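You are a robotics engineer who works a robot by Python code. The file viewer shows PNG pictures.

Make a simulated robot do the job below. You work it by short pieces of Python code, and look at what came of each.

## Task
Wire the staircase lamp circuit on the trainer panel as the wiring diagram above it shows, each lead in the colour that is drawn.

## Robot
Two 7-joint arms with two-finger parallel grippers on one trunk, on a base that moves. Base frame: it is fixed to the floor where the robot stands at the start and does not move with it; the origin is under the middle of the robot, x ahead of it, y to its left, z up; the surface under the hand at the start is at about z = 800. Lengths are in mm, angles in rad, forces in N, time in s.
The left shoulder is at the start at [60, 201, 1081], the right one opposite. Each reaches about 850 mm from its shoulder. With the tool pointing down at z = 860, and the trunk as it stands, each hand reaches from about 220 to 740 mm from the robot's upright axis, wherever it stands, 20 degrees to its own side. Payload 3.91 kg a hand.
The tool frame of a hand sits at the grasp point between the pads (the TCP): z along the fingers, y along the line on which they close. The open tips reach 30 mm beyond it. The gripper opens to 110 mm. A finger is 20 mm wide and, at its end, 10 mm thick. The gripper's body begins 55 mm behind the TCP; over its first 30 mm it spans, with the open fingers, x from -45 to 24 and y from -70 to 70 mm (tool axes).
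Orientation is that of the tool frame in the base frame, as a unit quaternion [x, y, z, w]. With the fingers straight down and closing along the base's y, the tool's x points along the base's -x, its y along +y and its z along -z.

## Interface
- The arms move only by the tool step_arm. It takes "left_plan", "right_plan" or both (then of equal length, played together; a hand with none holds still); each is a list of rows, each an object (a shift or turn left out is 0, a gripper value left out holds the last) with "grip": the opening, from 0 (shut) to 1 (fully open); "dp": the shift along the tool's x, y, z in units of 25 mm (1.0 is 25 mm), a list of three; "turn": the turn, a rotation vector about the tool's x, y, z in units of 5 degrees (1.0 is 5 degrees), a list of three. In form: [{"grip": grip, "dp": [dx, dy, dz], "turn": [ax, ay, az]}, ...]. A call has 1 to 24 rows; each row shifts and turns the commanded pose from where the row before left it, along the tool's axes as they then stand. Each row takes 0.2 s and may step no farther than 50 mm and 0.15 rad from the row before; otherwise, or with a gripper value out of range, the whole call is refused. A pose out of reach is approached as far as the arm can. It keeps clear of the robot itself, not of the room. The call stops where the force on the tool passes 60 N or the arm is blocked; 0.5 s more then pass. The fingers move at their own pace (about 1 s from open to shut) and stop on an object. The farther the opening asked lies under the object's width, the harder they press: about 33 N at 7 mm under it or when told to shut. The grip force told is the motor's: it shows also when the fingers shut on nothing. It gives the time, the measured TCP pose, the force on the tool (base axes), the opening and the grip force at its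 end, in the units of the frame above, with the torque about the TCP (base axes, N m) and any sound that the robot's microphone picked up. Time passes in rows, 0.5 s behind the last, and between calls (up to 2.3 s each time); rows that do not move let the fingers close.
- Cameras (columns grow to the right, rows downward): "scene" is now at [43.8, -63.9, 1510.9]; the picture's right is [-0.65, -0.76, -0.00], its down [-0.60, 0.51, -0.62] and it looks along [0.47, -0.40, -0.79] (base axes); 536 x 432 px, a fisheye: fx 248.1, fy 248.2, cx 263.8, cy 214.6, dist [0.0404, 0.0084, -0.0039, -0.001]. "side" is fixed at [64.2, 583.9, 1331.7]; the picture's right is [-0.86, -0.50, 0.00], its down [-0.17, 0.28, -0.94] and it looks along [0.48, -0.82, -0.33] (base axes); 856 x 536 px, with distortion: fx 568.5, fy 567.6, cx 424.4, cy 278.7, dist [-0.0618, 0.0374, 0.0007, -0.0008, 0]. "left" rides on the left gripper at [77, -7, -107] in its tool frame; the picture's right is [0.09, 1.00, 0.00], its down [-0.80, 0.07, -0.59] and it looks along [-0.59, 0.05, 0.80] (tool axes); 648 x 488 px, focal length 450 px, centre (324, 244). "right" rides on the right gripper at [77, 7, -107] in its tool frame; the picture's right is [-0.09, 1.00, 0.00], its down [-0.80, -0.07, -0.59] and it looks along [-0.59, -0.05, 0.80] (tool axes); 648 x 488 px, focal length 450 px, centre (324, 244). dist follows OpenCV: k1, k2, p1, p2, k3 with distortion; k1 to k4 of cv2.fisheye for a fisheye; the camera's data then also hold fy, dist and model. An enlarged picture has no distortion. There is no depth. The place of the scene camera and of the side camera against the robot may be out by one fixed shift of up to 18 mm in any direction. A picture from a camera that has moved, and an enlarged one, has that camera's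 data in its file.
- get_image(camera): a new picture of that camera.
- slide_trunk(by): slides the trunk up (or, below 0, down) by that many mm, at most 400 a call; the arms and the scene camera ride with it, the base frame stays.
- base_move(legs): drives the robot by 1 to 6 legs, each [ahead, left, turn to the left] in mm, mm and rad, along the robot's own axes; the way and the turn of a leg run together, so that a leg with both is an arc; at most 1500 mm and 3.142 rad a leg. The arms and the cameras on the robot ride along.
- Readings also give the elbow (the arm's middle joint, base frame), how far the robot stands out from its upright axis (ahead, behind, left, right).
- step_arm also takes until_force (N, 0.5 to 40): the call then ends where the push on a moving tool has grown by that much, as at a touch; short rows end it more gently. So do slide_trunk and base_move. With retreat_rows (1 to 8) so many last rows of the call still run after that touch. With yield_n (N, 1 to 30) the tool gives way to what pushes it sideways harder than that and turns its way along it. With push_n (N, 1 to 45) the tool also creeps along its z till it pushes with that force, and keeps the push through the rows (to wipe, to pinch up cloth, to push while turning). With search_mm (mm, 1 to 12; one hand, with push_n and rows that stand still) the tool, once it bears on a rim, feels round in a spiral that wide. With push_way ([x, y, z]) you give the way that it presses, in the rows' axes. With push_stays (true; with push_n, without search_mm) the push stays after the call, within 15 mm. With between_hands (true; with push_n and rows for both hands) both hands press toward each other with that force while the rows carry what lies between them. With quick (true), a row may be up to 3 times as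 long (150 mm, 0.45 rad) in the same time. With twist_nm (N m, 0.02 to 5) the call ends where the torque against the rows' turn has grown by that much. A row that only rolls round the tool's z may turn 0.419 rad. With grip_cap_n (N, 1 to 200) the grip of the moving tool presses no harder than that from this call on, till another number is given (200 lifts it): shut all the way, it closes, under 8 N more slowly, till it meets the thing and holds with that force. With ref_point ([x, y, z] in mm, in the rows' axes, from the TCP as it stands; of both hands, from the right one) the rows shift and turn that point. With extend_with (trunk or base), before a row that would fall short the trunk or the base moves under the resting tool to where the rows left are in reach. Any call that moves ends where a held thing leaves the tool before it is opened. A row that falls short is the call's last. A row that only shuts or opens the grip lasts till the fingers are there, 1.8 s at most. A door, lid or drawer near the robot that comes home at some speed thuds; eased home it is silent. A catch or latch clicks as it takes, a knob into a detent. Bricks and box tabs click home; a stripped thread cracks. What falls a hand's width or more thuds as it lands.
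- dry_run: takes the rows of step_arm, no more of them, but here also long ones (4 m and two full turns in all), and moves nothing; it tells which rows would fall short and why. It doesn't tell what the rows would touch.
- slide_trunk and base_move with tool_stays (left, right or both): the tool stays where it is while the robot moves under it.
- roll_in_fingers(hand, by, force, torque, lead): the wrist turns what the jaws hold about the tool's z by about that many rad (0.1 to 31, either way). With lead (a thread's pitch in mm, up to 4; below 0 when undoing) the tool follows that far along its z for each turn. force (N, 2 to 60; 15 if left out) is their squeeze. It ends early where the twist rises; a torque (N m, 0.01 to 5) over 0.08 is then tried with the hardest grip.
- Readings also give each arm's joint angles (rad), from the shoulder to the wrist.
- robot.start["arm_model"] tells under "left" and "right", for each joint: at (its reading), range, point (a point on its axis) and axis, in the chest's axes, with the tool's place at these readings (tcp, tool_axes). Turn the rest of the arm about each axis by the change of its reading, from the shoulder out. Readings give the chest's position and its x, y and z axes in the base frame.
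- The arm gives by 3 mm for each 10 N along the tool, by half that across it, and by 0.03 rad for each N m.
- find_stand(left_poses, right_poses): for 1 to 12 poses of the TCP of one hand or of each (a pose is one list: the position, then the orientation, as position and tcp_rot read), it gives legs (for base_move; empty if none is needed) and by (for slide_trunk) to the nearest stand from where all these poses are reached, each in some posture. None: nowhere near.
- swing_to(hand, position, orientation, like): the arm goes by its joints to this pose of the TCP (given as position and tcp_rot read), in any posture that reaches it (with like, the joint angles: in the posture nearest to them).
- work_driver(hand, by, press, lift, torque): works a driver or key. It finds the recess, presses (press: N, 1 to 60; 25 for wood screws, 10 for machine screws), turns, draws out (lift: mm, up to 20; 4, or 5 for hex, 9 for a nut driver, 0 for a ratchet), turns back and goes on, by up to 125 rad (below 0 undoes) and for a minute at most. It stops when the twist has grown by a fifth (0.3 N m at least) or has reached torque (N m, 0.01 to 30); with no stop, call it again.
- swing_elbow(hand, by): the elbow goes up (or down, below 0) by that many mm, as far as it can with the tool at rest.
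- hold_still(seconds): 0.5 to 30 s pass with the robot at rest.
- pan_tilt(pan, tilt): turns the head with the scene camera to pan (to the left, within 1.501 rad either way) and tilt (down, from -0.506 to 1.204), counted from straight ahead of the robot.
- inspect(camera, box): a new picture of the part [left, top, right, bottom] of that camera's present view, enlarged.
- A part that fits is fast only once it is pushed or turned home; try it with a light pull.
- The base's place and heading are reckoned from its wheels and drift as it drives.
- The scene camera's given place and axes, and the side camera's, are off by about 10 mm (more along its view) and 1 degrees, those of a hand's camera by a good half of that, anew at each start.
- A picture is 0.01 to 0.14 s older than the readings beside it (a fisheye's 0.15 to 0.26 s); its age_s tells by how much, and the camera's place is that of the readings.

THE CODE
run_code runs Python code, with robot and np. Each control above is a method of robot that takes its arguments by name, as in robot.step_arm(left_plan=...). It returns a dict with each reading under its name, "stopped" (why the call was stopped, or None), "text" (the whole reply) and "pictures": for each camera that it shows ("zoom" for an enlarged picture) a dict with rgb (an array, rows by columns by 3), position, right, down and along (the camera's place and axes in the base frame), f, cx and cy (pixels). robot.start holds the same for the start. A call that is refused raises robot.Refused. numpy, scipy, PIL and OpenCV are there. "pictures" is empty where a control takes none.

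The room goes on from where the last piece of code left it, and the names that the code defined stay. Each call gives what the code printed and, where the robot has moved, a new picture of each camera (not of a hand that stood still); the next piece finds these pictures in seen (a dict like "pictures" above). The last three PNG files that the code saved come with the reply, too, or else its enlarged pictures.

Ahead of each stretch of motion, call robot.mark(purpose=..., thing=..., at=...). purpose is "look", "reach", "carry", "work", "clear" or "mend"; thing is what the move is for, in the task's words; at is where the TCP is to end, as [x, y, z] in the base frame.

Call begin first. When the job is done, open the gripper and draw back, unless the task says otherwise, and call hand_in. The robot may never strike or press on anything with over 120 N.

Request:
begin()

```text
The code runs in /workdir/runs/start0.
clock: 0.0
left_position: [307.7, -22.0, 1257.4]
left_tcp_rot: [0.0, 1.0, -0.001, 0.0]
left_wrist_force: [0.0, -0.6, 0.5]
left_wrist_torque: [-0.02, 0.03, -0.01]
left_gripper_width: 109.9
left_gripper_force: 0.1
left_joint angles: [-1.004, 0.335, -0.084, 1.36, -0.183, 1.726, 0.918]
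left_elbow: [117.9, 224.8, 1411.8]
right_position: [298.3, -418.7, 1248.7]
right_tcp_rot: [0.0, 1.0, 0.001, 0.0]
right_wrist_force: [0.5, 0.4, 0.1]
right_wrist_torque: [-0.04, -0.01, 0.0]
right_gripper_width: 110.1
right_gripper_force: 0.0
right_joint angles: [0.501, -0.152, 0.154, 1.422, -0.309, 1.737, -0.419]
right_elbow: [16.3, -295.2, 1404.8]
trunk travel left (down, up): [-525.0, 65.0]
robot x, y, heading: [-3.7, -3.5, 0.001]
stands out: [361.0, 287.0, 297.0, 490.0]
chest position: [1.5, -0.5, 1080.6]
chest axes: [[1.0, 0.0, -0.0009], [0.0, 1.0, 0.0008], [0.0009, -0.0008, 1.0]]
head pan, tilt: [-0.714, 0.904]
at 0 s; pictures: scene, right, left, side
```

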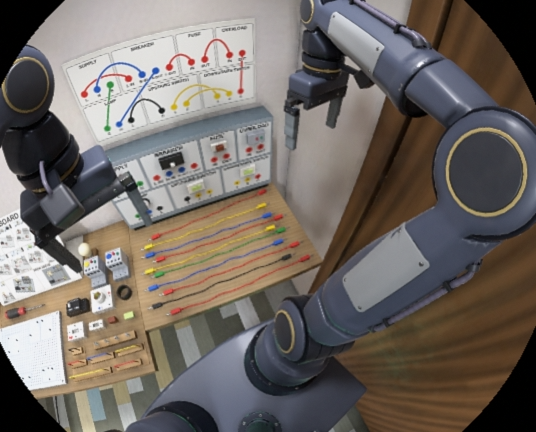

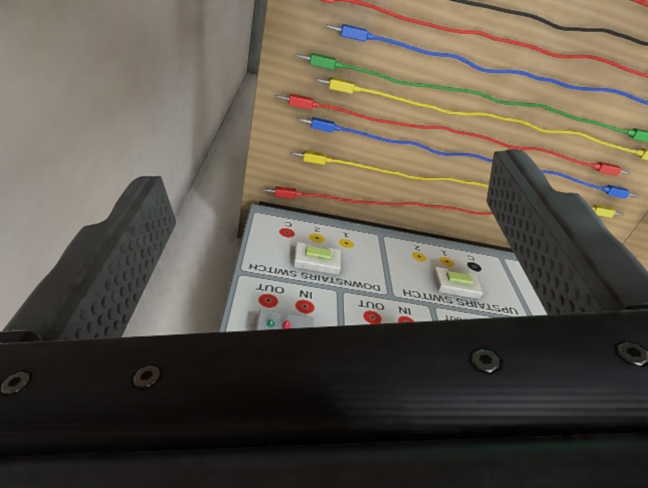

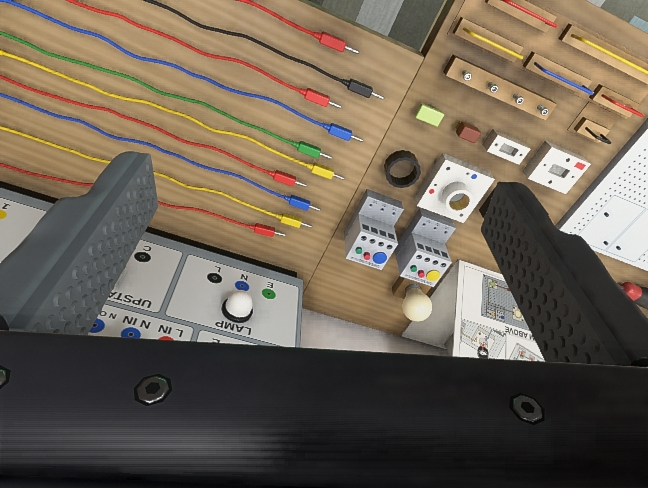

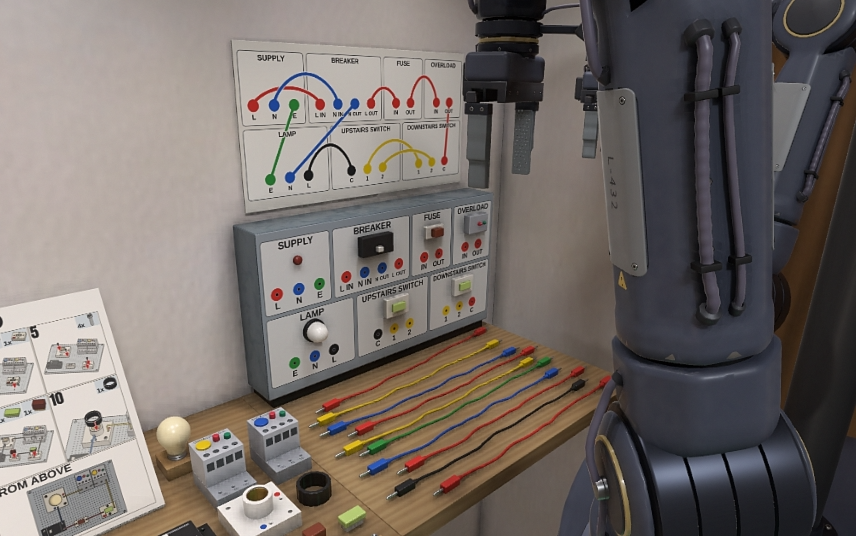

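```python
from PIL import Image
import cv2, json
print(robot.start.keys())
for k,v in robot.start['pictures'].items():
    print(k,{kk:(vv if kk!='rgb' else vv.shape) for kk,vv in v.items()})
print(robot.start['arm_model'])
a=robot.inspect(camera='side',box=[225,30,485,220])
b=robot.inspect(camera='side',box=[225,180,505,420])
c=robot.inspect(camera='side',box=[300,310,630,520])
print(a.keys()); print(a['text'])
for k,v in a['pictures'].items():
    print(k,{kk:(vv if kk!='rgb' else vv.shape) for kk,vv in v.items()})
```

```text
dict_keys(['stopped', 'text', 'clock', 'left_position', 'left_tcp_rot', 'left_wrist_force', 'left_wrist_torque', 'left_gripper_width', 'left_gripper_force', 'left_joint angles', 'left_elbow', 'right_position', 'right_tcp_rot', 'right_wrist_force', 'right_wrist_torque', 'right_gripper_width', 'right_gripper_force', 'right_joint angles', 'right_elbow', 'trunk travel left (down, up)', 'robot x, y, heading', 'stands out', 'chest position', 'chest axes', 'head pan, tilt', 'pictures', 'arm_model'])
scene {'position': array([  43.8,  -63.9, 1510.9]), 'right': array([-6.542e-01, -7.563e-01, -1.000e-04]), 'down': array([-0.5952,  0.5149, -0.6169]), 'along': array([ 0.4666, -0.4036, -0.787 ]), 'f': 248.1, 'cx': 263.8, 'cy': 214.6, 'fy': 248.2, 'dist': array([ 0.0404,  0.0084, -0.0039, -0.001 ]), 'model': 'fisheye', 'age_s': 0.254, 'rgb': (432, 536, 3)}
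right {'position': array([ 221.8, -413.3, 1354.2]), 'right': array([0.0878, 0.9961, 0.0012]), 'down': array([ 0.8019, -0.0714,  0.5932]), 'along': array([ 0.591 , -0.0511, -0.8051]), 'f': 449.7, 'cx': 324.0, 'cy': 244.0, 'age_s': 0.032, 'rgb': (488, 648, 3)}
left {'position': array([ 231.9,  -31. , 1362. ]), 'right': array([-8.86e-02,  9.96e-01, -9.00e-04]), 'down': array([0.8005, 0.0717, 0.595 ]), 'along': array([ 0.5927,  0.0519, -0.8038]), 'f': 449.7, 'cx': 324.0, 'cy': 244.0, 'age_s': 0.019, 'rgb': (488, 648, 3)}
side {'position': array([  64.2,  583.9, 1331.7]), 'right': array([-0.8642, -0.5031,  0.    ]), 'down': array([-0.1655,  0.2842, -0.9444]), 'along': array([ 0.4751, -0.8161, -0.3289]), 'f': 568.5, 'cx': 424.4, 'cy': 278.7, 'fy': 567.6, 'dist': array([-0.0618,  0.0374,  0.0007, -0.0008,  0.    ]), 'model': 'radial', 'age_s': 0.033, 'rgb': (536, 856, 3)}
{'left': {'at': [-1.00269, 0.33493, -0.0829, 1.35926, -0.18326, 1.727, 0.91717], 'range': [[-2.25147, 2.25147], [-1.46608, 2.05949], [-2.56563, 2.56563], [0.03491, 2.6529], [-2.86234, 2.86234], [-2.00713, 2.00713], [-3.00197, 3.00197]], 'point': [[59.2, 147.0, -151.0], [59.0, 202.3, 0.1], [76.9, 208.9, 99.7], [118.5, 224.1, 332.1], [178.5, 145.8, 347.9], [305.8, -20.5, 381.3], [305.9, -20.7, 311.3]], 'axis': [[-0.0008, 0.3437, 0.9391], [0.8431, 0.5052, -0.1842], [-0.176, -0.0644, -0.9823], [0.7981, 0.5748, -0.1807], [-0.6003, 0.7841, -0.1576], [0.7941, 0.6078, -0.0007], [-0.0007, 0.0021, 1.0]], 'slides': [False, False, False, False, False, False, False], 'tcp': [306.0, -21.0, 176.3], 'tool_axes': [[-1.0, 0.0002, -0.0007], [0.0002, 1.0, -0.0021], [0.0007, -0.0021, -1.0]]}, 'right': {'at': [0.50073, -0.15115, 0.15307, 1.42279, -0.30945, 1.7366, -0.41958], 'range': [[-2.25147, 2.25147], [-1.46608, 2.05949], [-2.56563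, 2.56563], [0.03491, 2.6529], [-2.86234, 2.86234], [-2.00713, 2.00713], [-3.00197, 3.00197]], 'point': [[59.2, -145.4, -150.8], [59.0, -200.5, 0.4], [45.6, -227.9, 97.1], [14.1, -291.8, 322.8], [104.0, -332.0, 339.3], [295.1, -417.2, 374.6], [295.1, -417.3, 304.6]], 'axis': [[0.0008, 0.3421, -0.9397], [0.4798, 0.8243, 0.3005], [-0.1329, -0.2703, 0.9536], [0.342, 0.8905, 0.3001], [0.9005, -0.4018, 0.1662], [0.4075, 0.9132, -0.0002], [0.0009, -0.0006, -1.0]], 'slides': [False, False, False, False, False, False, False], 'tcp': [295.3, -417.3, 169.6], 'tool_axes': [[-1.0, 0.0001, -0.0009], [0.0001, 1.0, -0.0006], [0.0009, -0.0006, -1.0]]}}
dict_keys(['stopped', 'text', '2.76 times; it has an f, cx and cy of its own', 'pictures'])
2.76 times; it has an f, cx and cy of its own
zoom {'position': array([  64.2,  583.9, 1331.7]), 'right': array([-0.8642, -0.5031,  0.    ]), 'down': array([-0.1655,  0.2842, -0.9444]), 'along': array([ 0.4751, -0.8161, -0.3289]), 'f': 1569.4, 'cx': 622.7, 'cy': 699.1, 'age_s': 0.033, 'rgb': (537, 856, 3)}
at 0 s; pictures: 002_zoom.png, 003_zoom.png, 004_zoom.png
```

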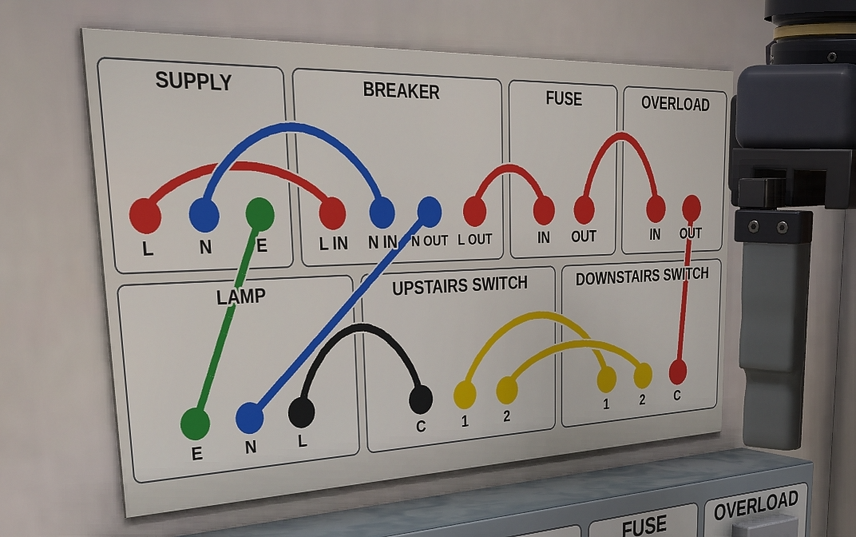

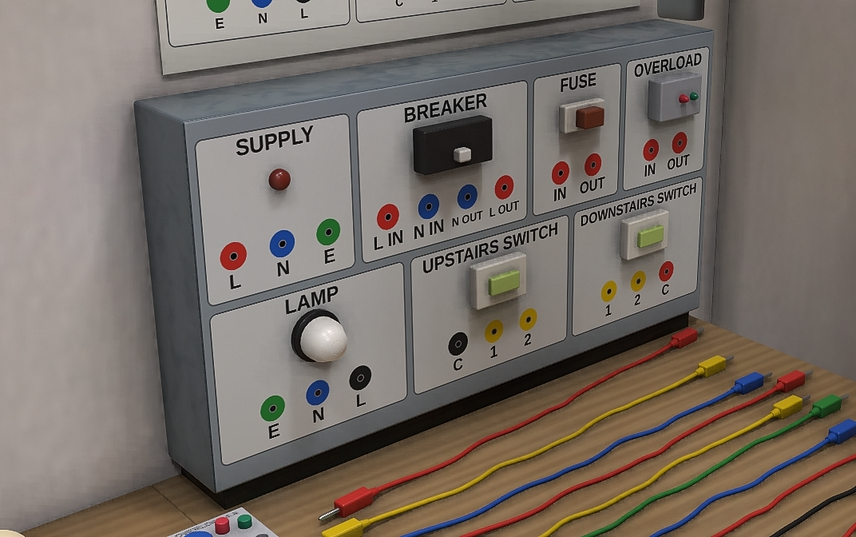

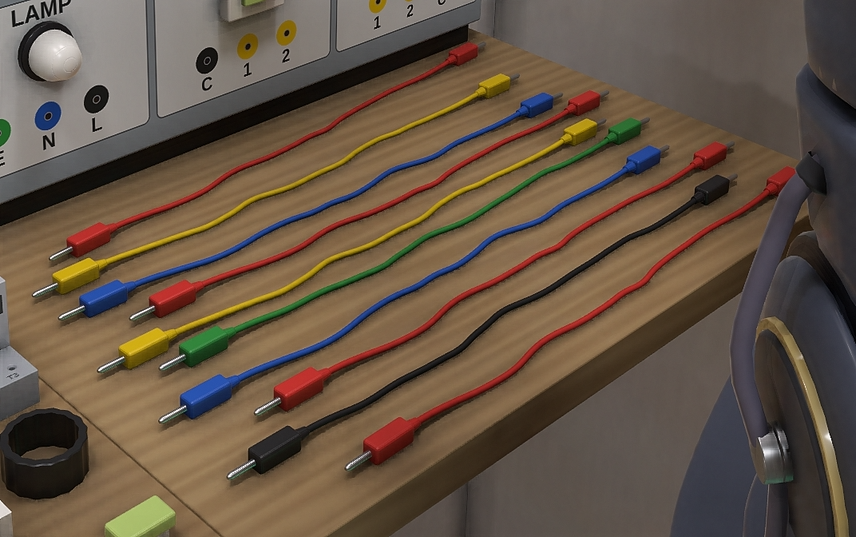

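```python
import pickle,os
P={}
def insp(name,cam,box):
    r=robot.inspect(camera=cam,box=box)
    p=r['pictures']['zoom']; P[name]=p
    print(name,p['rgb'].shape,p['f'],p['cx'],p['cy'])
    return p
P['side_diag']=a['pictures']['zoom'];P['side_panel']=b['pictures']['zoom'];P['side_leads']=c['pictures']['zoom']
insp('sc_panel','scene',[100,100,290,240])
insp('sc_leads','scene',[130,180,330,330])
insp('diag2','side',[340,115,470,195])
```

```text
sc_panel (536, 536, 3) 575.4 470.6 398.6
sc_leads (536, 536, 3) 578.9 367.0 153.9
diag2 (537, 856, 3) 3721.7 555.6 1083.2
at 0 s; pictures: 005_zoom.png, 006_zoom.png, 007_zoom.png
```

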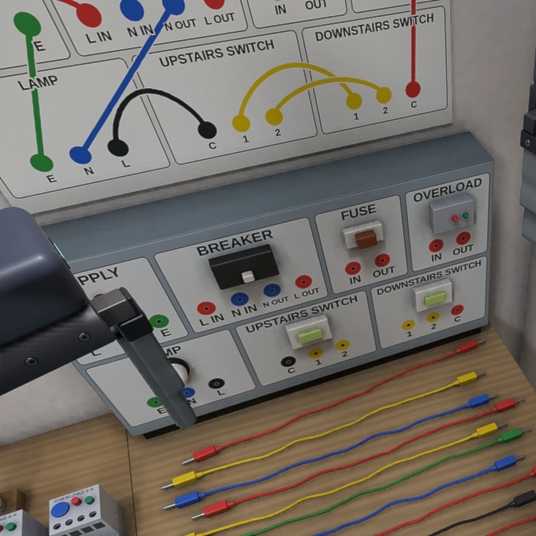

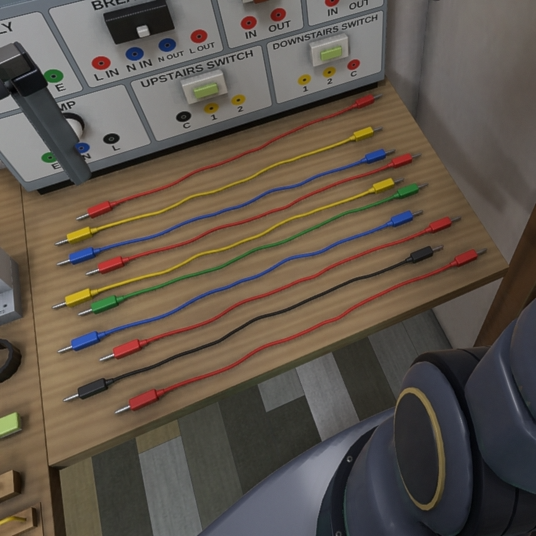

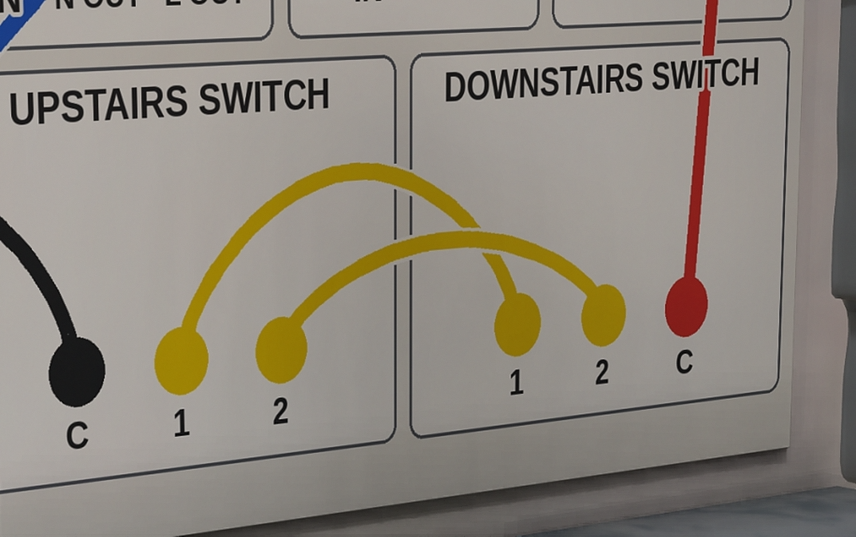

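```python
insp('r_panel','right',[220,190,560,340])
insp('r_plugs','right',[250,0,450,210])
insp('l_plugs','left',[220,10,420,250])
```

```text
r_panel (488, 648, 3) 857.1 198.2 204.0
r_plugs (488, 648, 3) 1045.0 263.6 567.0
l_plugs (488, 648, 3) 914.4 332.1 475.8
at 0 s; pictures: 008_zoom.png, 009_zoom.png, 010_zoom.png
```

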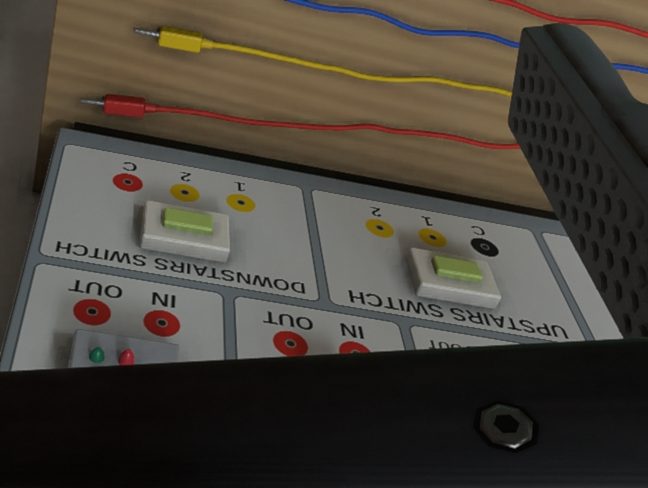

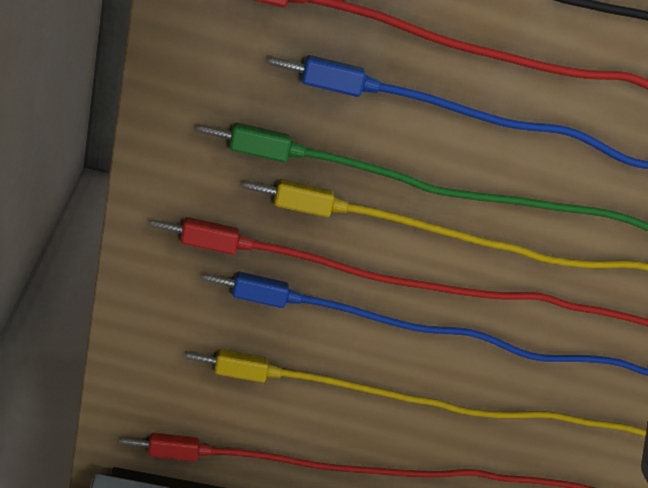

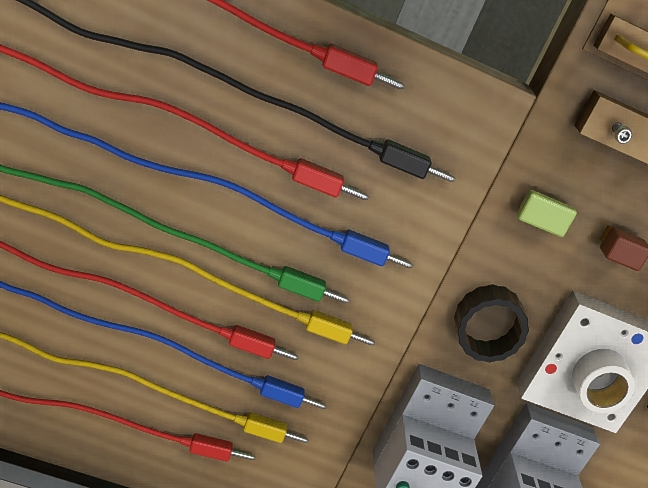

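```python
insp('l_panel','left',[0,190,320,350])
insp('s_panelL','side',[255,230,405,390])
insp('s_panelR','side',[365,200,500,350])
```

```text
l_panel (488, 648, 3) 910.6 656.1 191.3
s_panelL (537, 856, 3) 1892.5 743.9 163.2
s_panelR (537, 856, 3) 2026.1 398.8 281.6
at 0 s; pictures: 011_zoom.png, 012_zoom.png, 013_zoom.png
```

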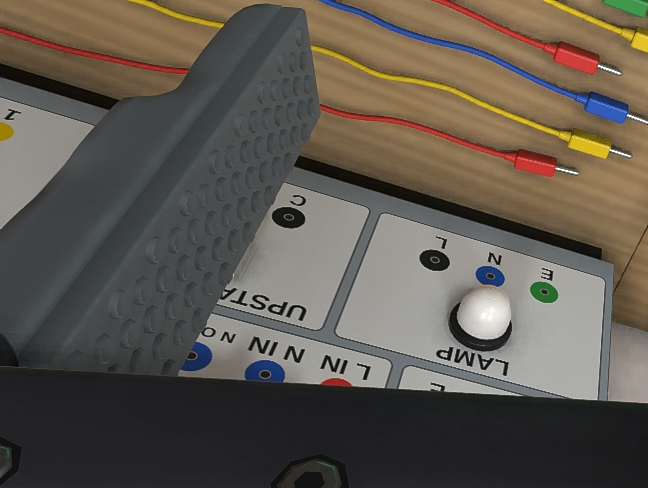

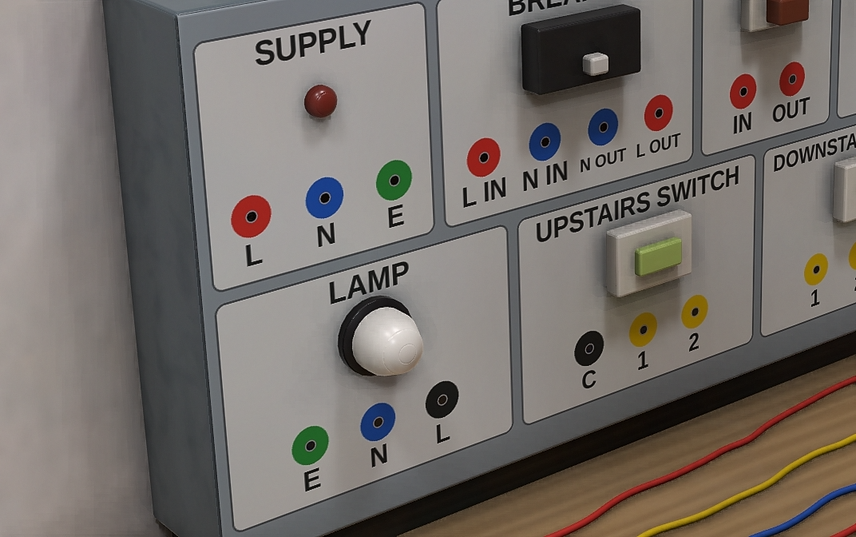

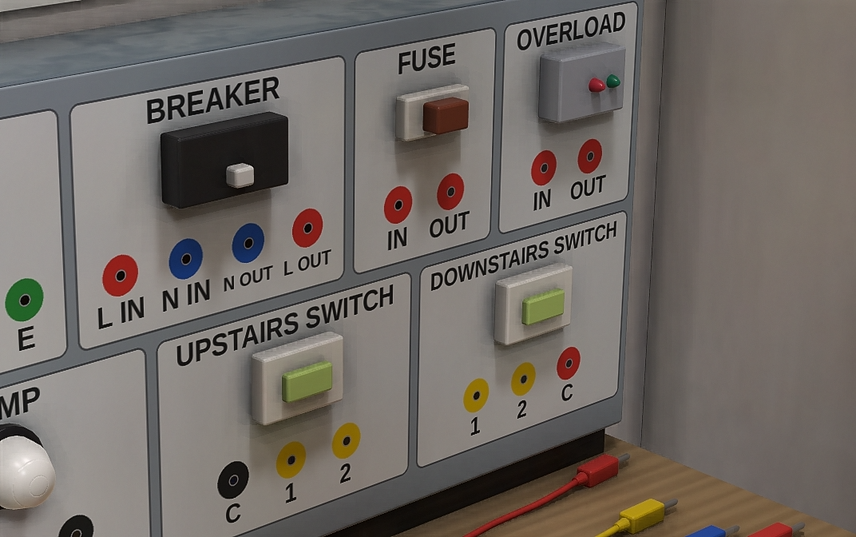

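```python
from scipy.spatial.transform import Rotation as Rot
from scipy.optimize import least_squares
np.set_printoptions(precision=2,suppress=True,linewidth=150)
def ray(p,u,v):
    d=p['right']*(u-p['cx'])/p['f']+p['down']*(v-p['cy'])/p['f']+p['along']
    return np.array(p['position']),d/np.linalg.norm(d)
def proj(p,X):
    d=np.asarray(X,float)-p['position']
    z=d@p['along']
    return np.stack([p['cx']+p['f']*(d@p['right'])/z,p['cy']+p['f']*(d@p['down'])/z],-1)
def tri(obs):
    A=np.zeros((3,3));b=np.zeros(3)
    rs=[ray(P[n] if isinstance(n,str) else n,u,v) for n,u,v in obs]
    for o,d in rs:
        M=np.eye(3)-np.outer(d,d);A+=M;b+=M@o
    X=np.linalg.solve(A,b)
    return X,[np.linalg.norm(np.cross(X-o,d)) for o,d in rs]
def onplane(p,u,v,n,c):
    o,d=ray(p,u,v); n=np.array(n,float)
    return o+d*(c-n@o)/(n@d)
OBS={
'SL':[('s_panelL',251,216.5)],
'SN':[('s_panelL',324.5,198)],
'SE':[('s_panelL',394,180),('s_panelR',24.5,300),('sc_panel',159,321.5),('sc_leads',54,76)],
'BLI':[('s_panelL',484,157.5),('s_panelR',120.5,275.5),('sc_panel',206.5,308.5),('sc_leads',101,63)],
'BNI':[('s_panelL',544.5,142),('s_panelR',186,259),('sc_panel',239.5,299.5),('sc_leads',134.5,54),('l_panel',265,374.5)],
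'BNO':[('s_panelL',603,127),('s_panelR',248.5,243),('sc_panel',272,290.5),('sc_leads',167.5,45),('l_panel',192,355.5)],
'BLO':[('s_panelL',658.5,113),('s_panelR',307.5,228),('sc_panel',304,282),('sc_leads',199,36.5)],
'FI':[('s_panelL',743,91.5),('s_panelR',398.5,205),('sc_panel',353,268.5),('sc_leads',249,23)],
'FO':[('s_panelL',792,78.5),('s_panelR',450.5,191.5),('sc_panel',382,260.5),('sc_leads',278,15),('r_panel',291,343.5)],
'OI':[('s_panelR',544,168),('sc_panel',436,245.5),('r_panel',162,322.5)],
'OO':[('s_panelR',590,156),('sc_panel',463.5,238.5),('r_panel',92,311.5)],
'LE':[('s_panelL',310,445.5),('l_panel',544,292.5),('sc_panel',154,402)],
'LN':[('s_panelL',378,422),('l_panel',490,276)],
'LL':[('s_panelL',442,399.5),('l_panel',434.5,260),('sc_panel',216.5,383.5),('sc_leads',111.5,138.5)],
'UC':[('s_panelL',589.5,348.5),('s_panelR',233.5,480.5),('l_panel',288.5,217),('r_panel',484.5,246.5),('sc_panel',288.5,361.5),('sc_leads',183.5,116.5)],
'U1':[('s_panelL',643.5,329.5),('s_panelR',291.5,460),('r_panel',432.5,237.5),('sc_panel',316,353),('sc_leads',211,108)],
'U2':[('s_panelL',694.5,312),('s_panelR',346.5,441),('r_panel',379.5,228),('sc_panel',343,345),('sc_leads',238,100)],
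'D1':[('s_panelL',816.5,269.5),('s_panelR',476.5,395.5),('r_panel',241,202.5),('sc_panel',408.5,325),('sc_leads',304.5,79.5)],
'D2':[('s_panelR',523.5,379),('r_panel',184.5,192.5),('sc_panel',433,317.5),('sc_leads',329,72)],
'DC':[('s_panelR',568.5,363),('r_panel',127.5,182.5),('sc_panel',457.5,310),('sc_leads',353.5,64)],
}
# pin tips; leads numbered 0 (nearest the panel) .. 9
lt_l=[(254,457),(308,440),(326,406),(297.5,357),(374.5,342.5),(348,301),(412,266),(368,197),(454.5,179),(403,86.5)]
lt_s=[(49,260),(33,296),(58,319),(130,319),(98,372),(161,368),(159,422),(255,414),(228,478),(346,470)]
lt_c=[(77,218),(55,244.5),(58,264.5),(86.5,274.5),(53.5,307),(79,313),(58,351.5),(100,360.5),(65,400),(115,412.5)]
rt_r=[(120,440),(185,354),(202,276),(149,224),(242,185),(195,128),(268,61)]
rt_c=[(380,97),(381,129),(394,151),(421,156),(402,180),(427,185),(423,212),(459,218),(443,247),(485,249)]
for i in range(10):
    OBS['tl%d'%i]=[('l_plugs',)+lt_l[i],('side_leads',)+lt_s[i],('sc_leads',)+lt_c[i]]
for i in range(7):
    OBS['tr%d'%i]=[('r_plugs',)+rt_r[i],('sc_leads',)+rt_c[i]]
for k,o in OBS.items():
    if len(o)>1:
        X,e=tri(o);print(k,X,np.round(e,1))
```

```text
SE [ 677.16 -109.56 1010.08] [4.4 4.6 4.5 4.5]
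BLI [ 661.92 -163.65 1009.01] [4.8 4.8 4.5 5. ]
BNI [ 651.84 -208.09 1006.11] [ 3.4  3.5  7.8  7.9 13.4]
BNO [ 640.4  -247.79 1005.49] [ 3.5  3.6  7.8  7.5 12.6]
BLO [ 629.44 -283.55 1005.74] [4.7 4.8 4.6 5. ]
FI [ 611.55 -348.94 1004.08] [4.8 5.1 5.  4.8]
FO [ 598.9  -389.18 1001.67] [2.5 2.8 7.4 7.3 9.4]
OI [ 575.05 -464.57  999.83] [1.5 9.5 8. ]
OO [ 562.94 -504.09  999.42] [1.5 9.1 7.8]
LE [698.46 -61.52 873.34] [ 1.8 12.7 11.9]
LN [ 695.27 -112.95  860.39] [4. 4.]
LL [ 673.6  -137.81  875.24] [ 3.4 14.4  7.1  7. ]
UC [ 644.6  -236.99  870.56] [ 1.6  1.9 13.   8.4  8.5  8.9]
U1 [ 634.13 -273.65  870.06] [1.7 1.9 9.6 6.3 6.8]
U2 [ 622.51 -313.1   869.16] [1.5 1.8 9.4 6.1 6.7]
D1 [ 592.07 -413.82  868.13] [1.8 1.9 9.7 6.4 6.9]
D2 [ 580.23 -453.    868.5 ] [ 2.6 10.3  6.1  6.6]
DC [ 568.3  -492.82  868.49] [ 3.1 10.5  5.9  7.2]
tl0 [642.92 -45.35 798.81] [11.7  2.1  9.9]
tl1 [621.61  -5.09 800.6 ] [11.9  2.2 10. ]
tl2 [591.5    5.15 799.12] [11.2  2.8  8.9]
tl3 [552.37 -17.91 799.31] [11.3  2.8  9. ]
tl4 [536.56  34.16 798.93] [11.   2.6  8.9]
tl5 [506.35  12.63 799.82] [10.9  2.3  8.9]
tl6 [477.65  52.63 799.14] [11.2  3.   9. ]
tl7 [434.47  18.69 798.68] [11.2  3.4  8.7]
tl8 [418.4   70.29 798.48] [10.6  3.5  8.2]
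tl9 [367.45  31.82 797.99] [11.1  3.5  8.7]
tr0 [ 533.84 -524.73  800.89] [7.7 7.7]
tr1 [ 479.19 -477.61  803.73] [6.9 6.9]
tr2 [ 432.7  -462.25  805.45] [5.9 5.9]
tr3 [ 400.36 -487.07  805.31] [4. 4.]
tr4 [ 386.84 -436.04  801.76] [5.2 5.2]
tr5 [ 355.51 -456.69  804.26] [4.4 4.4]
tr6 [ 326.65 -418.32  804.99] [2.9 2.9]
at 0 s; pictures: none, as the robot has not moved
```

```python
CAMOF={'side_diag':'side','side_panel':'side','side_leads':'side','s_panelL':'side','s_panelR':'side','sc_panel':'scene','sc_leads':'scene','r_panel':'right','r_plugs':'right','l_plugs':'left','l_panel':'left'}
CAMS=['side','scene','left','right']
def corr(p,e):
    # e: 3 shift (camera axes), 3 rotvec (camera axes)
    R=np.stack([p['right'],p['down'],p['along']],1)
    u,_,vt=np.linalg.svd(R);R=u@vt
    q=dict(p); q['position']=np.array(p['position'])+R@e[:3]
    R2=R@Rot.from_rotvec(e[3:]).as_matrix()
    q['right'],q['down'],q['along']=R2.T
    return q
UP=['SL','SN','SE','BLI','BNI','BNO','BLO','FI','FO','OI','OO']; LO=['LE','LN','LL','UC','U1','U2','D1','D2','DC']
SOCK=UP+LO
tips=[k for k in OBS if k[0]=='t']
def unpack(x):
    E={c:x[6*i:6*i+6] for i,c in enumerate(CAMS)}
    yaw,d,zu,zl,zt=x[24:29]
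    n=np.array([np.cos(yaw),np.sin(yaw),0]);l=np.array([-np.sin(yaw),np.cos(yaw),0])
    X={}
    for i,k in enumerate(SOCK): X[k]=n*d+l*x[29+i]+np.array([0,0,zu if k in UP else zl])
    for i,k in enumerate(tips): X[k]=np.array([x[49+2*i],x[50+2*i],zt])
    return E,X,n,l
def res(x):
    E,X,n,l=unpack(x);r=[]
    Q={k:corr(P[k],E[CAMOF[k]]) for k in CAMOF}
    for k,o in OBS.items():
        for nm,u,v in o:
            r+=list((proj(Q[nm],X[k])-[u,v])/(0.6 if k in SOCK else 1.3))
    for c in CAMS:
        s=(8,0.012) if c in('side','scene') else (3.5,0.006)
        r+=list(E[c][:3]/s[0])+list(E[c][3:]/s[1])
    return np.array(r)
x0=np.zeros(49+2*len(tips));x0[24:29]=[-0.29,685,1005,870,805]
x0[29:49]=np.r_[np.linspace(160,-320,11),np.linspace(140,-310,9)]
for i,k in enumerate(tips): x0[49+2*i:51+2*i]=tri(OBS[k])[0][:2]
s=least_squares(res,x0,x_scale='jac')
E,X,n,l=unpack(s.x)
print(np.sqrt(np.mean(s.fun**2)),s.x[24]*180/np.pi,s.x[25:29])
for c in CAMS: print(c,E[c][:3],np.degrees(E[c][3:]))
for k in X: print(k,X[k],'panel frame',round(X[k]@n-s.x[25],1),round(X[k]@l,1))
cov=np.linalg.inv(s.jac.T@s.jac);print(np.sqrt(np.diag(cov))[24:31])
insp('grip','side',[440,0,630,200])
insp('sc_right','scene',[230,40,530,400])
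insp('side_right','side',[460,150,856,536])
```

```text
0.46261066271235585 -17.461559793115782 [ 677.75 1001.88  869.74  798.27]
side [ 2.55  3.22 -1.52] [ 0.2   0.38 -0.59]
scene [ 3.89 -7.33 15.32] [-0.99  0.46  0.09]
left [ 2.67 -1.26  2.44] [0.05 0.36 0.17]
right [-0.5   1.78 -4.46] [ 0.11 -0.14 -0.08]
SL [ 696.77  -43.6  1001.88] panel frame -0.0 167.5
SN [ 684.57  -82.37 1001.88] panel frame 0.0 126.8
SE [ 672.34 -121.28 1001.88] panel frame -0.0 86.1
BLI [ 655.58 -174.56 1001.88] panel frame -0.0 30.2
BNI [ 643.45 -213.12 1001.88] panel frame 0.0 -10.2
BNO [ 631.29 -251.76 1001.88] panel frame -0.0 -50.7
BLO [ 619.08 -290.58 1001.88] panel frame 0.0 -91.4
FI [ 599.28 -353.52 1001.88] panel frame -0.0 -157.4
FO [ 587.17 -392.02 1001.88] panel frame 0.0 -197.8
OI [ 564.02 -465.61 1001.88] panel frame -0.0 -274.9
OO [ 551.85 -504.3  1001.88] panel frame -0.0 -315.5
LE [689.88 -65.5  869.74] panel frame -0.0 144.5
LN [ 677.57 -104.63  869.74] panel frame -0.0 103.5
LL [ 665.4  -143.34  869.74] panel frame -0.0 62.9
UC [ 634.93 -240.19  869.74] panel frame -0.0 -38.6
U1 [ 622.74 -278.94  869.74] panel frame 0.0 -79.2
U2 [ 610.62 -317.46  869.74] panel frame 0.0 -119.6
D1 [ 579.57 -416.19  869.74] panel frame -0.0 -223.1
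D2 [ 567.41 -454.83  869.74] panel frame 0.0 -263.6
DC [ 555.24 -493.53  869.74] panel frame -0.0 -304.2
tl0 [632.8  -47.88 798.27] panel frame -59.7 144.2
tl1 [613.5   -8.86 798.27] panel frame -89.9 175.6
tl2 [583.11   1.89 798.27] panel frame -122.1 176.8
tl3 [544.53 -21.2  798.27] panel frame -151.9 143.2
tl4 [528.66  30.76 798.27] panel frame -182.7 188.0
tl5 [498.99   9.12 798.27] panel frame -204.5 158.4
tl6 [470.76  48.87 798.27] panel frame -243.3 187.9
tl7 [427.86  15.22 798.27] panel frame -274.2 142.9
tl8 [412.02  66.72 798.27] panel frame -304.7 187.3
tl9 [361.19  28.43 798.27] panel frame -341.7 135.5
tr0 [ 526.76 -529.35  798.27] panel frame -16.4 -346.9
tr1 [ 474.01 -482.49  798.27] panel frame -80.8 -318.0
tr2 [ 428.64 -467.1   798.27] panel frame -128.7 -317.0
tr3 [ 397.35 -491.92  798.27] panel frame -151.1 -350.0
tr4 [ 381.63 -440.09  798.27] panel frame -181.6 -305.3
tr5 [ 351.28 -461.13  798.27] panel frame -204.3 -334.5
tr6 [ 323.33 -421.73  798.27] panel frame -242.8 -305.3
[0.   4.55 4.   4.97 5.39 3.6  3.44]
grip (537, 856, 3) 1481.8 134.0 742.4
sc_right (536, 536, 3) 125.0 267.8 267.8
side_right (537, 856, 3) 768.6 234.6 179.2
at 0 s; pictures: 014_zoom.png, 015_zoom.png, 016_zoom.png
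```

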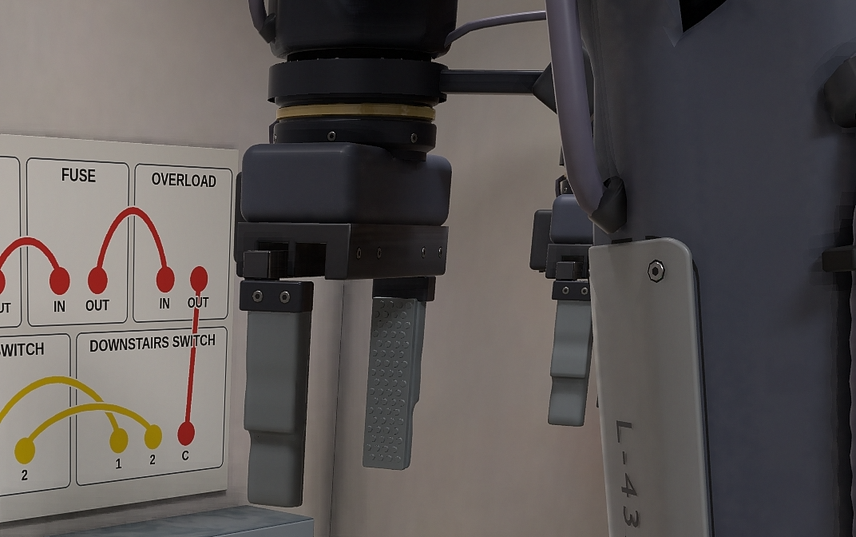

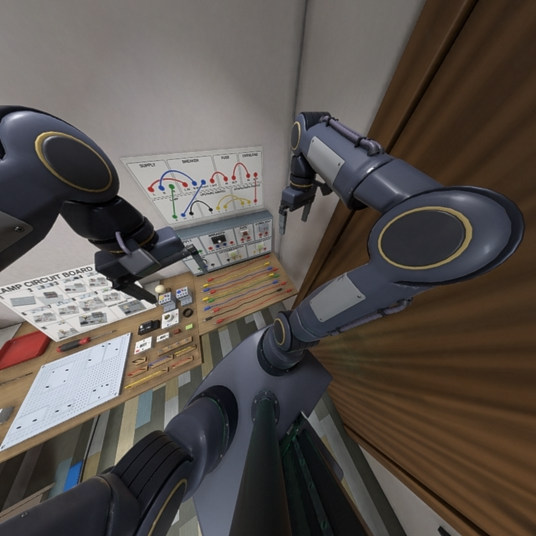

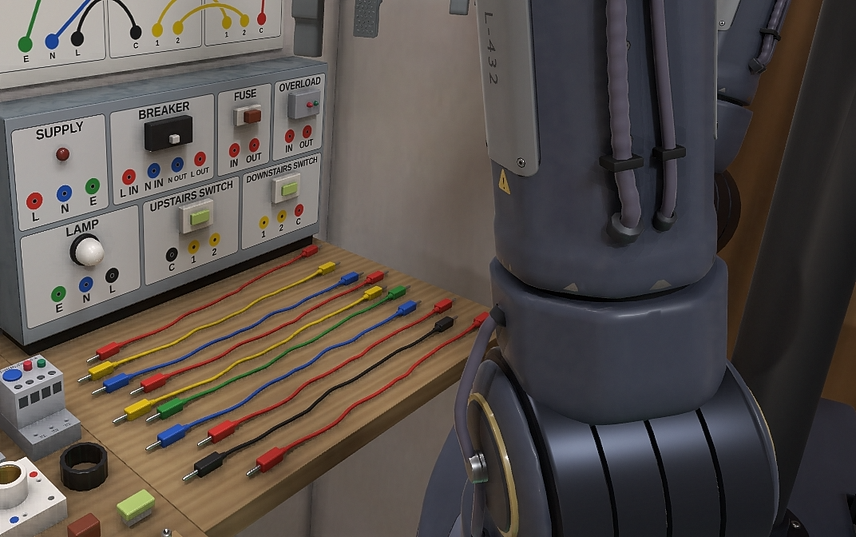

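```python
D0=s.x[25]
def pf(Xb): 
    Xb=np.asarray(Xb,float); return np.array([Xb@n-D0,Xb@l,Xb[2]])
def bf(q): return n*(q[0]+D0)+l*q[1]+np.array([0,0,q[2]])
def C(name,cam): return corr(P[name],E[cam])
p=C('sc_right','scene')
for uv in [(322,397),(345,432),(385,478),(430,530),(279,325)]: print('floor',uv,pf(onplane(p,*uv,[0,0,1],0)))
p=C('sc_leads','scene')
for uv in [(50,467),(507,268),(390,82),(22,200)]: print('table',uv,pf(onplane(p,*uv,[0,0,1],792)))
for uv in [(437,315),(470,372)]: print('floor',uv,pf(onplane(p,*uv,[0,0,1],0)))
p=C('side_panel','side')
for uv in [(187,124),(713,45),(692,310),(217,492)]: print('panel corner',pf(onplane(p,*uv,n,D0)))
print('robot',pf([0,0,0]))
insp('plugzoom','side',[380,455,480,518])
insp('plugzoomL','left',[290,15,400,110])
insp('sc_floor','scene',[260,200,420,400])
```

```text
floor (322, 397) [-1007.18  -391.13     0.  ]
floor (345, 432) [-1228.8   -430.97     0.  ]
floor (385, 478) [-1483.85  -531.71     0.  ]
floor (430, 530) [-1705.84  -618.42     0.  ]
floor (279, 325) [-352.67 -314.27    0.  ]
table (50, 467) [-367.37  211.75  792.  ]
table (507, 268) [-364.27 -372.7   792.  ]
table (390, 82) [  11.32 -375.32  792.  ]
table (22, 200) [  9.25 214.   792.  ]
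floor (437, 315) [-139.71 -476.7     0.  ]
floor (470, 372) [-305.97 -483.11    0.  ]
panel corner [   0.    194.47 1106.05]
panel corner [   0.   -357.82 1093.12]
panel corner [   0.   -346.19  815.81]
panel corner [  0.   196.25 816.05]
robot [-677.75    0.      0.  ]
plugzoom (537, 856, 3) 4724.8 380.1 -1475.2
plugzoomL (488, 648, 3) 2310.0 216.1 1176.3
sc_floor (536, 536, 3) 481.0 59.9 31.9
at 0 s; pictures: 017_zoom.png, 018_zoom.png, 019_zoom.png
```

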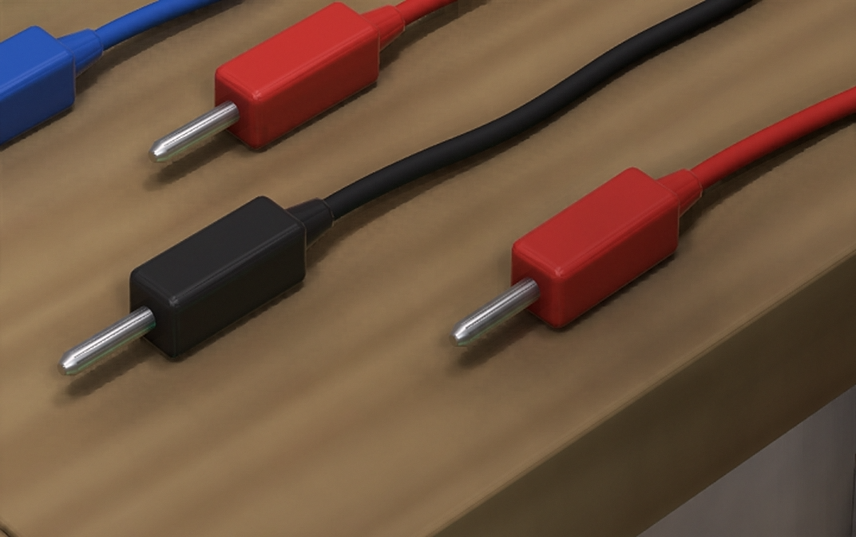

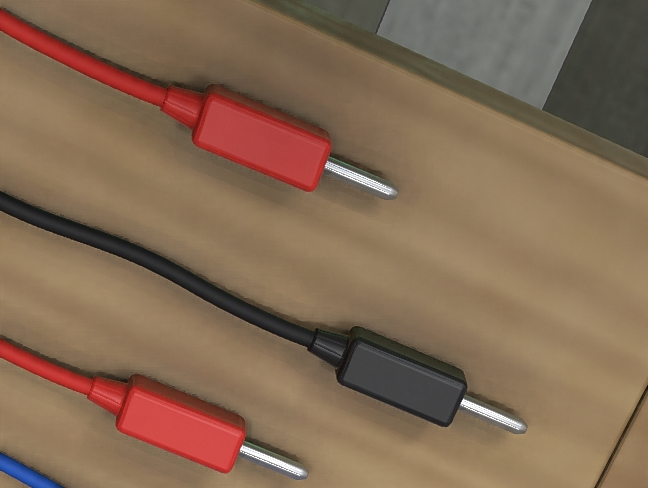

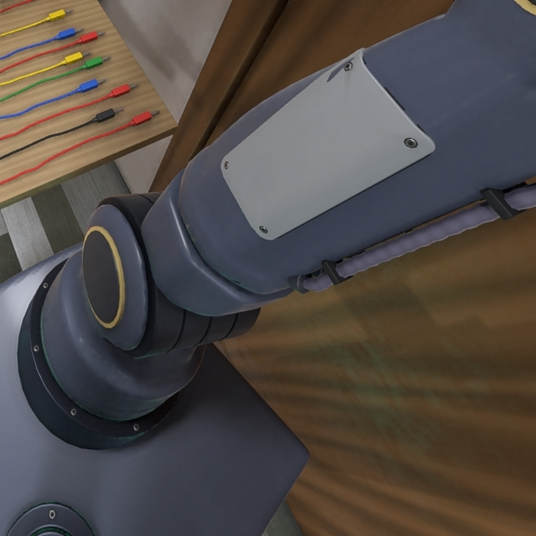

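```python
pz=C('plugzoom','side');pl=C('plugzoomL','left')
def t2(a,b): 
    X_,e=tri([(pz,)+a,(pl,)+b]);return pf(X_),np.round(e,1)
print('tip red',t2((452,341),(397,195)))
print('tip blk',t2((60,371),(527,430)))
print('pinbase red',t2((533,287),(327,162)))
# top face corners (rounded)
for uv in [(513,243),(556,270),(678,195),(634,166)]: print(pf(onplane(pz,*uv,[0,0,1],805)))
for uv in [(207,85),(333,128),(314,192),(190,146),(165,97),(397,195)]: print(pf(onplane(pl,*uv,[0,0,1],803)))
a_=onplane(pz,556,270,[0,0,1],805); 
for h in (10,12,14,16): print(h,proj(pz,a_-[0,0,h]))
# fittings
sR=C('s_panelR','side');sL=C('s_panelL','side');sc=C('sc_panel','scene');rp=C('r_panel','right');lp=C('l_panel','left')
def T(*o):
    X_,e=tri(o);return pf(X_),np.round(e,1)
print('lamp centre',T((sL,388,341),(lp,484,312)), 'r',35/sL['f']*np.linalg.norm(sL['position']-X['LN']))
print('up rocker',T((sR,309,384),(sc,312,337),(rp,458,267)))
print('down rocker',T((sR,545,306),(sc,435,299),(rp,189,217)))
print('breaker toggle',T((sR,243,177),(sc,249,279)))
print('fuse',T((sR,451,117),(sc,367,240)))
print('overload',T((sR,598,86),(sc,455,219),(rp,127,355)))
print('supply lamp',pf(onplane(sL,321,101,n,D0-6)))
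g=C('grip','side')
L0=np.array(robot.start['left_position'])
for uv in [(249,503),(298,505),(246,430),(245,310),(308,310),(241,281),(312,281)]: print('outer',uv,onplane(g,*uv,[0,1,0],L0[1]+65)-L0)
for uv in [(364,466),(405,469),(373,298),(420,299)]: print('inner',uv,onplane(g,*uv,[0,1,0],L0[1]-55)-L0)
```

```text
tip red (array([-341.31,  135.68,  798.33]), array([0., 0.]))
tip blk (array([-304.51,  188.05,  798.64]), array([0.1, 0.1]))
pinbase red (array([-341.83,  117.75,  799.51]), array([0., 0.]))
[-336.59  117.47  805.  ]
[-346.07  116.8   805.  ]
[-346.38   88.31  805.  ]
[-336.2    88.53  805.  ]
[-346.93   86.07  803.  ]
[-349.56  115.57  803.  ]
[-335.52  117.17  803.  ]
[-333.77   87.38  803.  ]
[-341.07   78.38  803.  ]
[-342.19  134.92  803.  ]
10 [554.55 319.95]
12 [554.26 329.89]
14 [553.97 339.81]
16 [553.68 349.72]
lamp centre (array([-13.8 , 102.72, 920.75]), array([0.6, 0.6])) r 19.102009526917303
up rocker (array([-15.66, -79.39, 919.81]), array([0.3, 1.1, 0.9]))
down rocker (array([ -16.62, -263.23,  921.54]), array([0.6, 0.8, 1.4]))
breaker toggle (array([ -22.56,  -30.57, 1046.27]), array([0.3, 0.3]))
fuse (array([ -18.2 , -178.57, 1052.97]), array([0.8, 0.8]))
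overload (array([ -21.64, -295.24, 1052.62]), array([0.1, 0.9, 0.8]))
supply lamp [  -6.    128.73 1054.41]
outer (249, 503) [ 11.22  65.   -31.28]
outer (298, 505) [-10.31  65.   -29.98]
outer (246, 430) [13.74 65.   -2.34]
outer (245, 310) [16.03 65.   43.59]
outer (308, 310) [-10.58  65.    44.5 ]
outer (241, 281) [18.18 65.   54.33]
outer (312, 281) [-11.64  65.    55.08]
inner (364, 466) [  9.4  -55.   -30.94]
inner (405, 469) [-10.84 -55.   -30.61]
inner (373, 298) [ 10.08 -55.    44.78]
inner (420, 299) [-12.2  -55.    45.03]
at 0 s; pictures: none, as the robot has not moved
```

```python
insp('rgrip','scene',[275,30,385,160])
insp('lgrip','scene',[0,110,170,290])
insp('r0plug','right',[250,160,350,235])
```

```text
rgrip (536, 536, 3) 714.1 23.0 695.4
lgrip (536, 536, 3) 388.7 689.5 310.4
r0plug (488, 648, 3) 2914.0 479.5 545.3
at 0 s; pictures: 020_zoom.png, 021_zoom.png, 022_zoom.png
```

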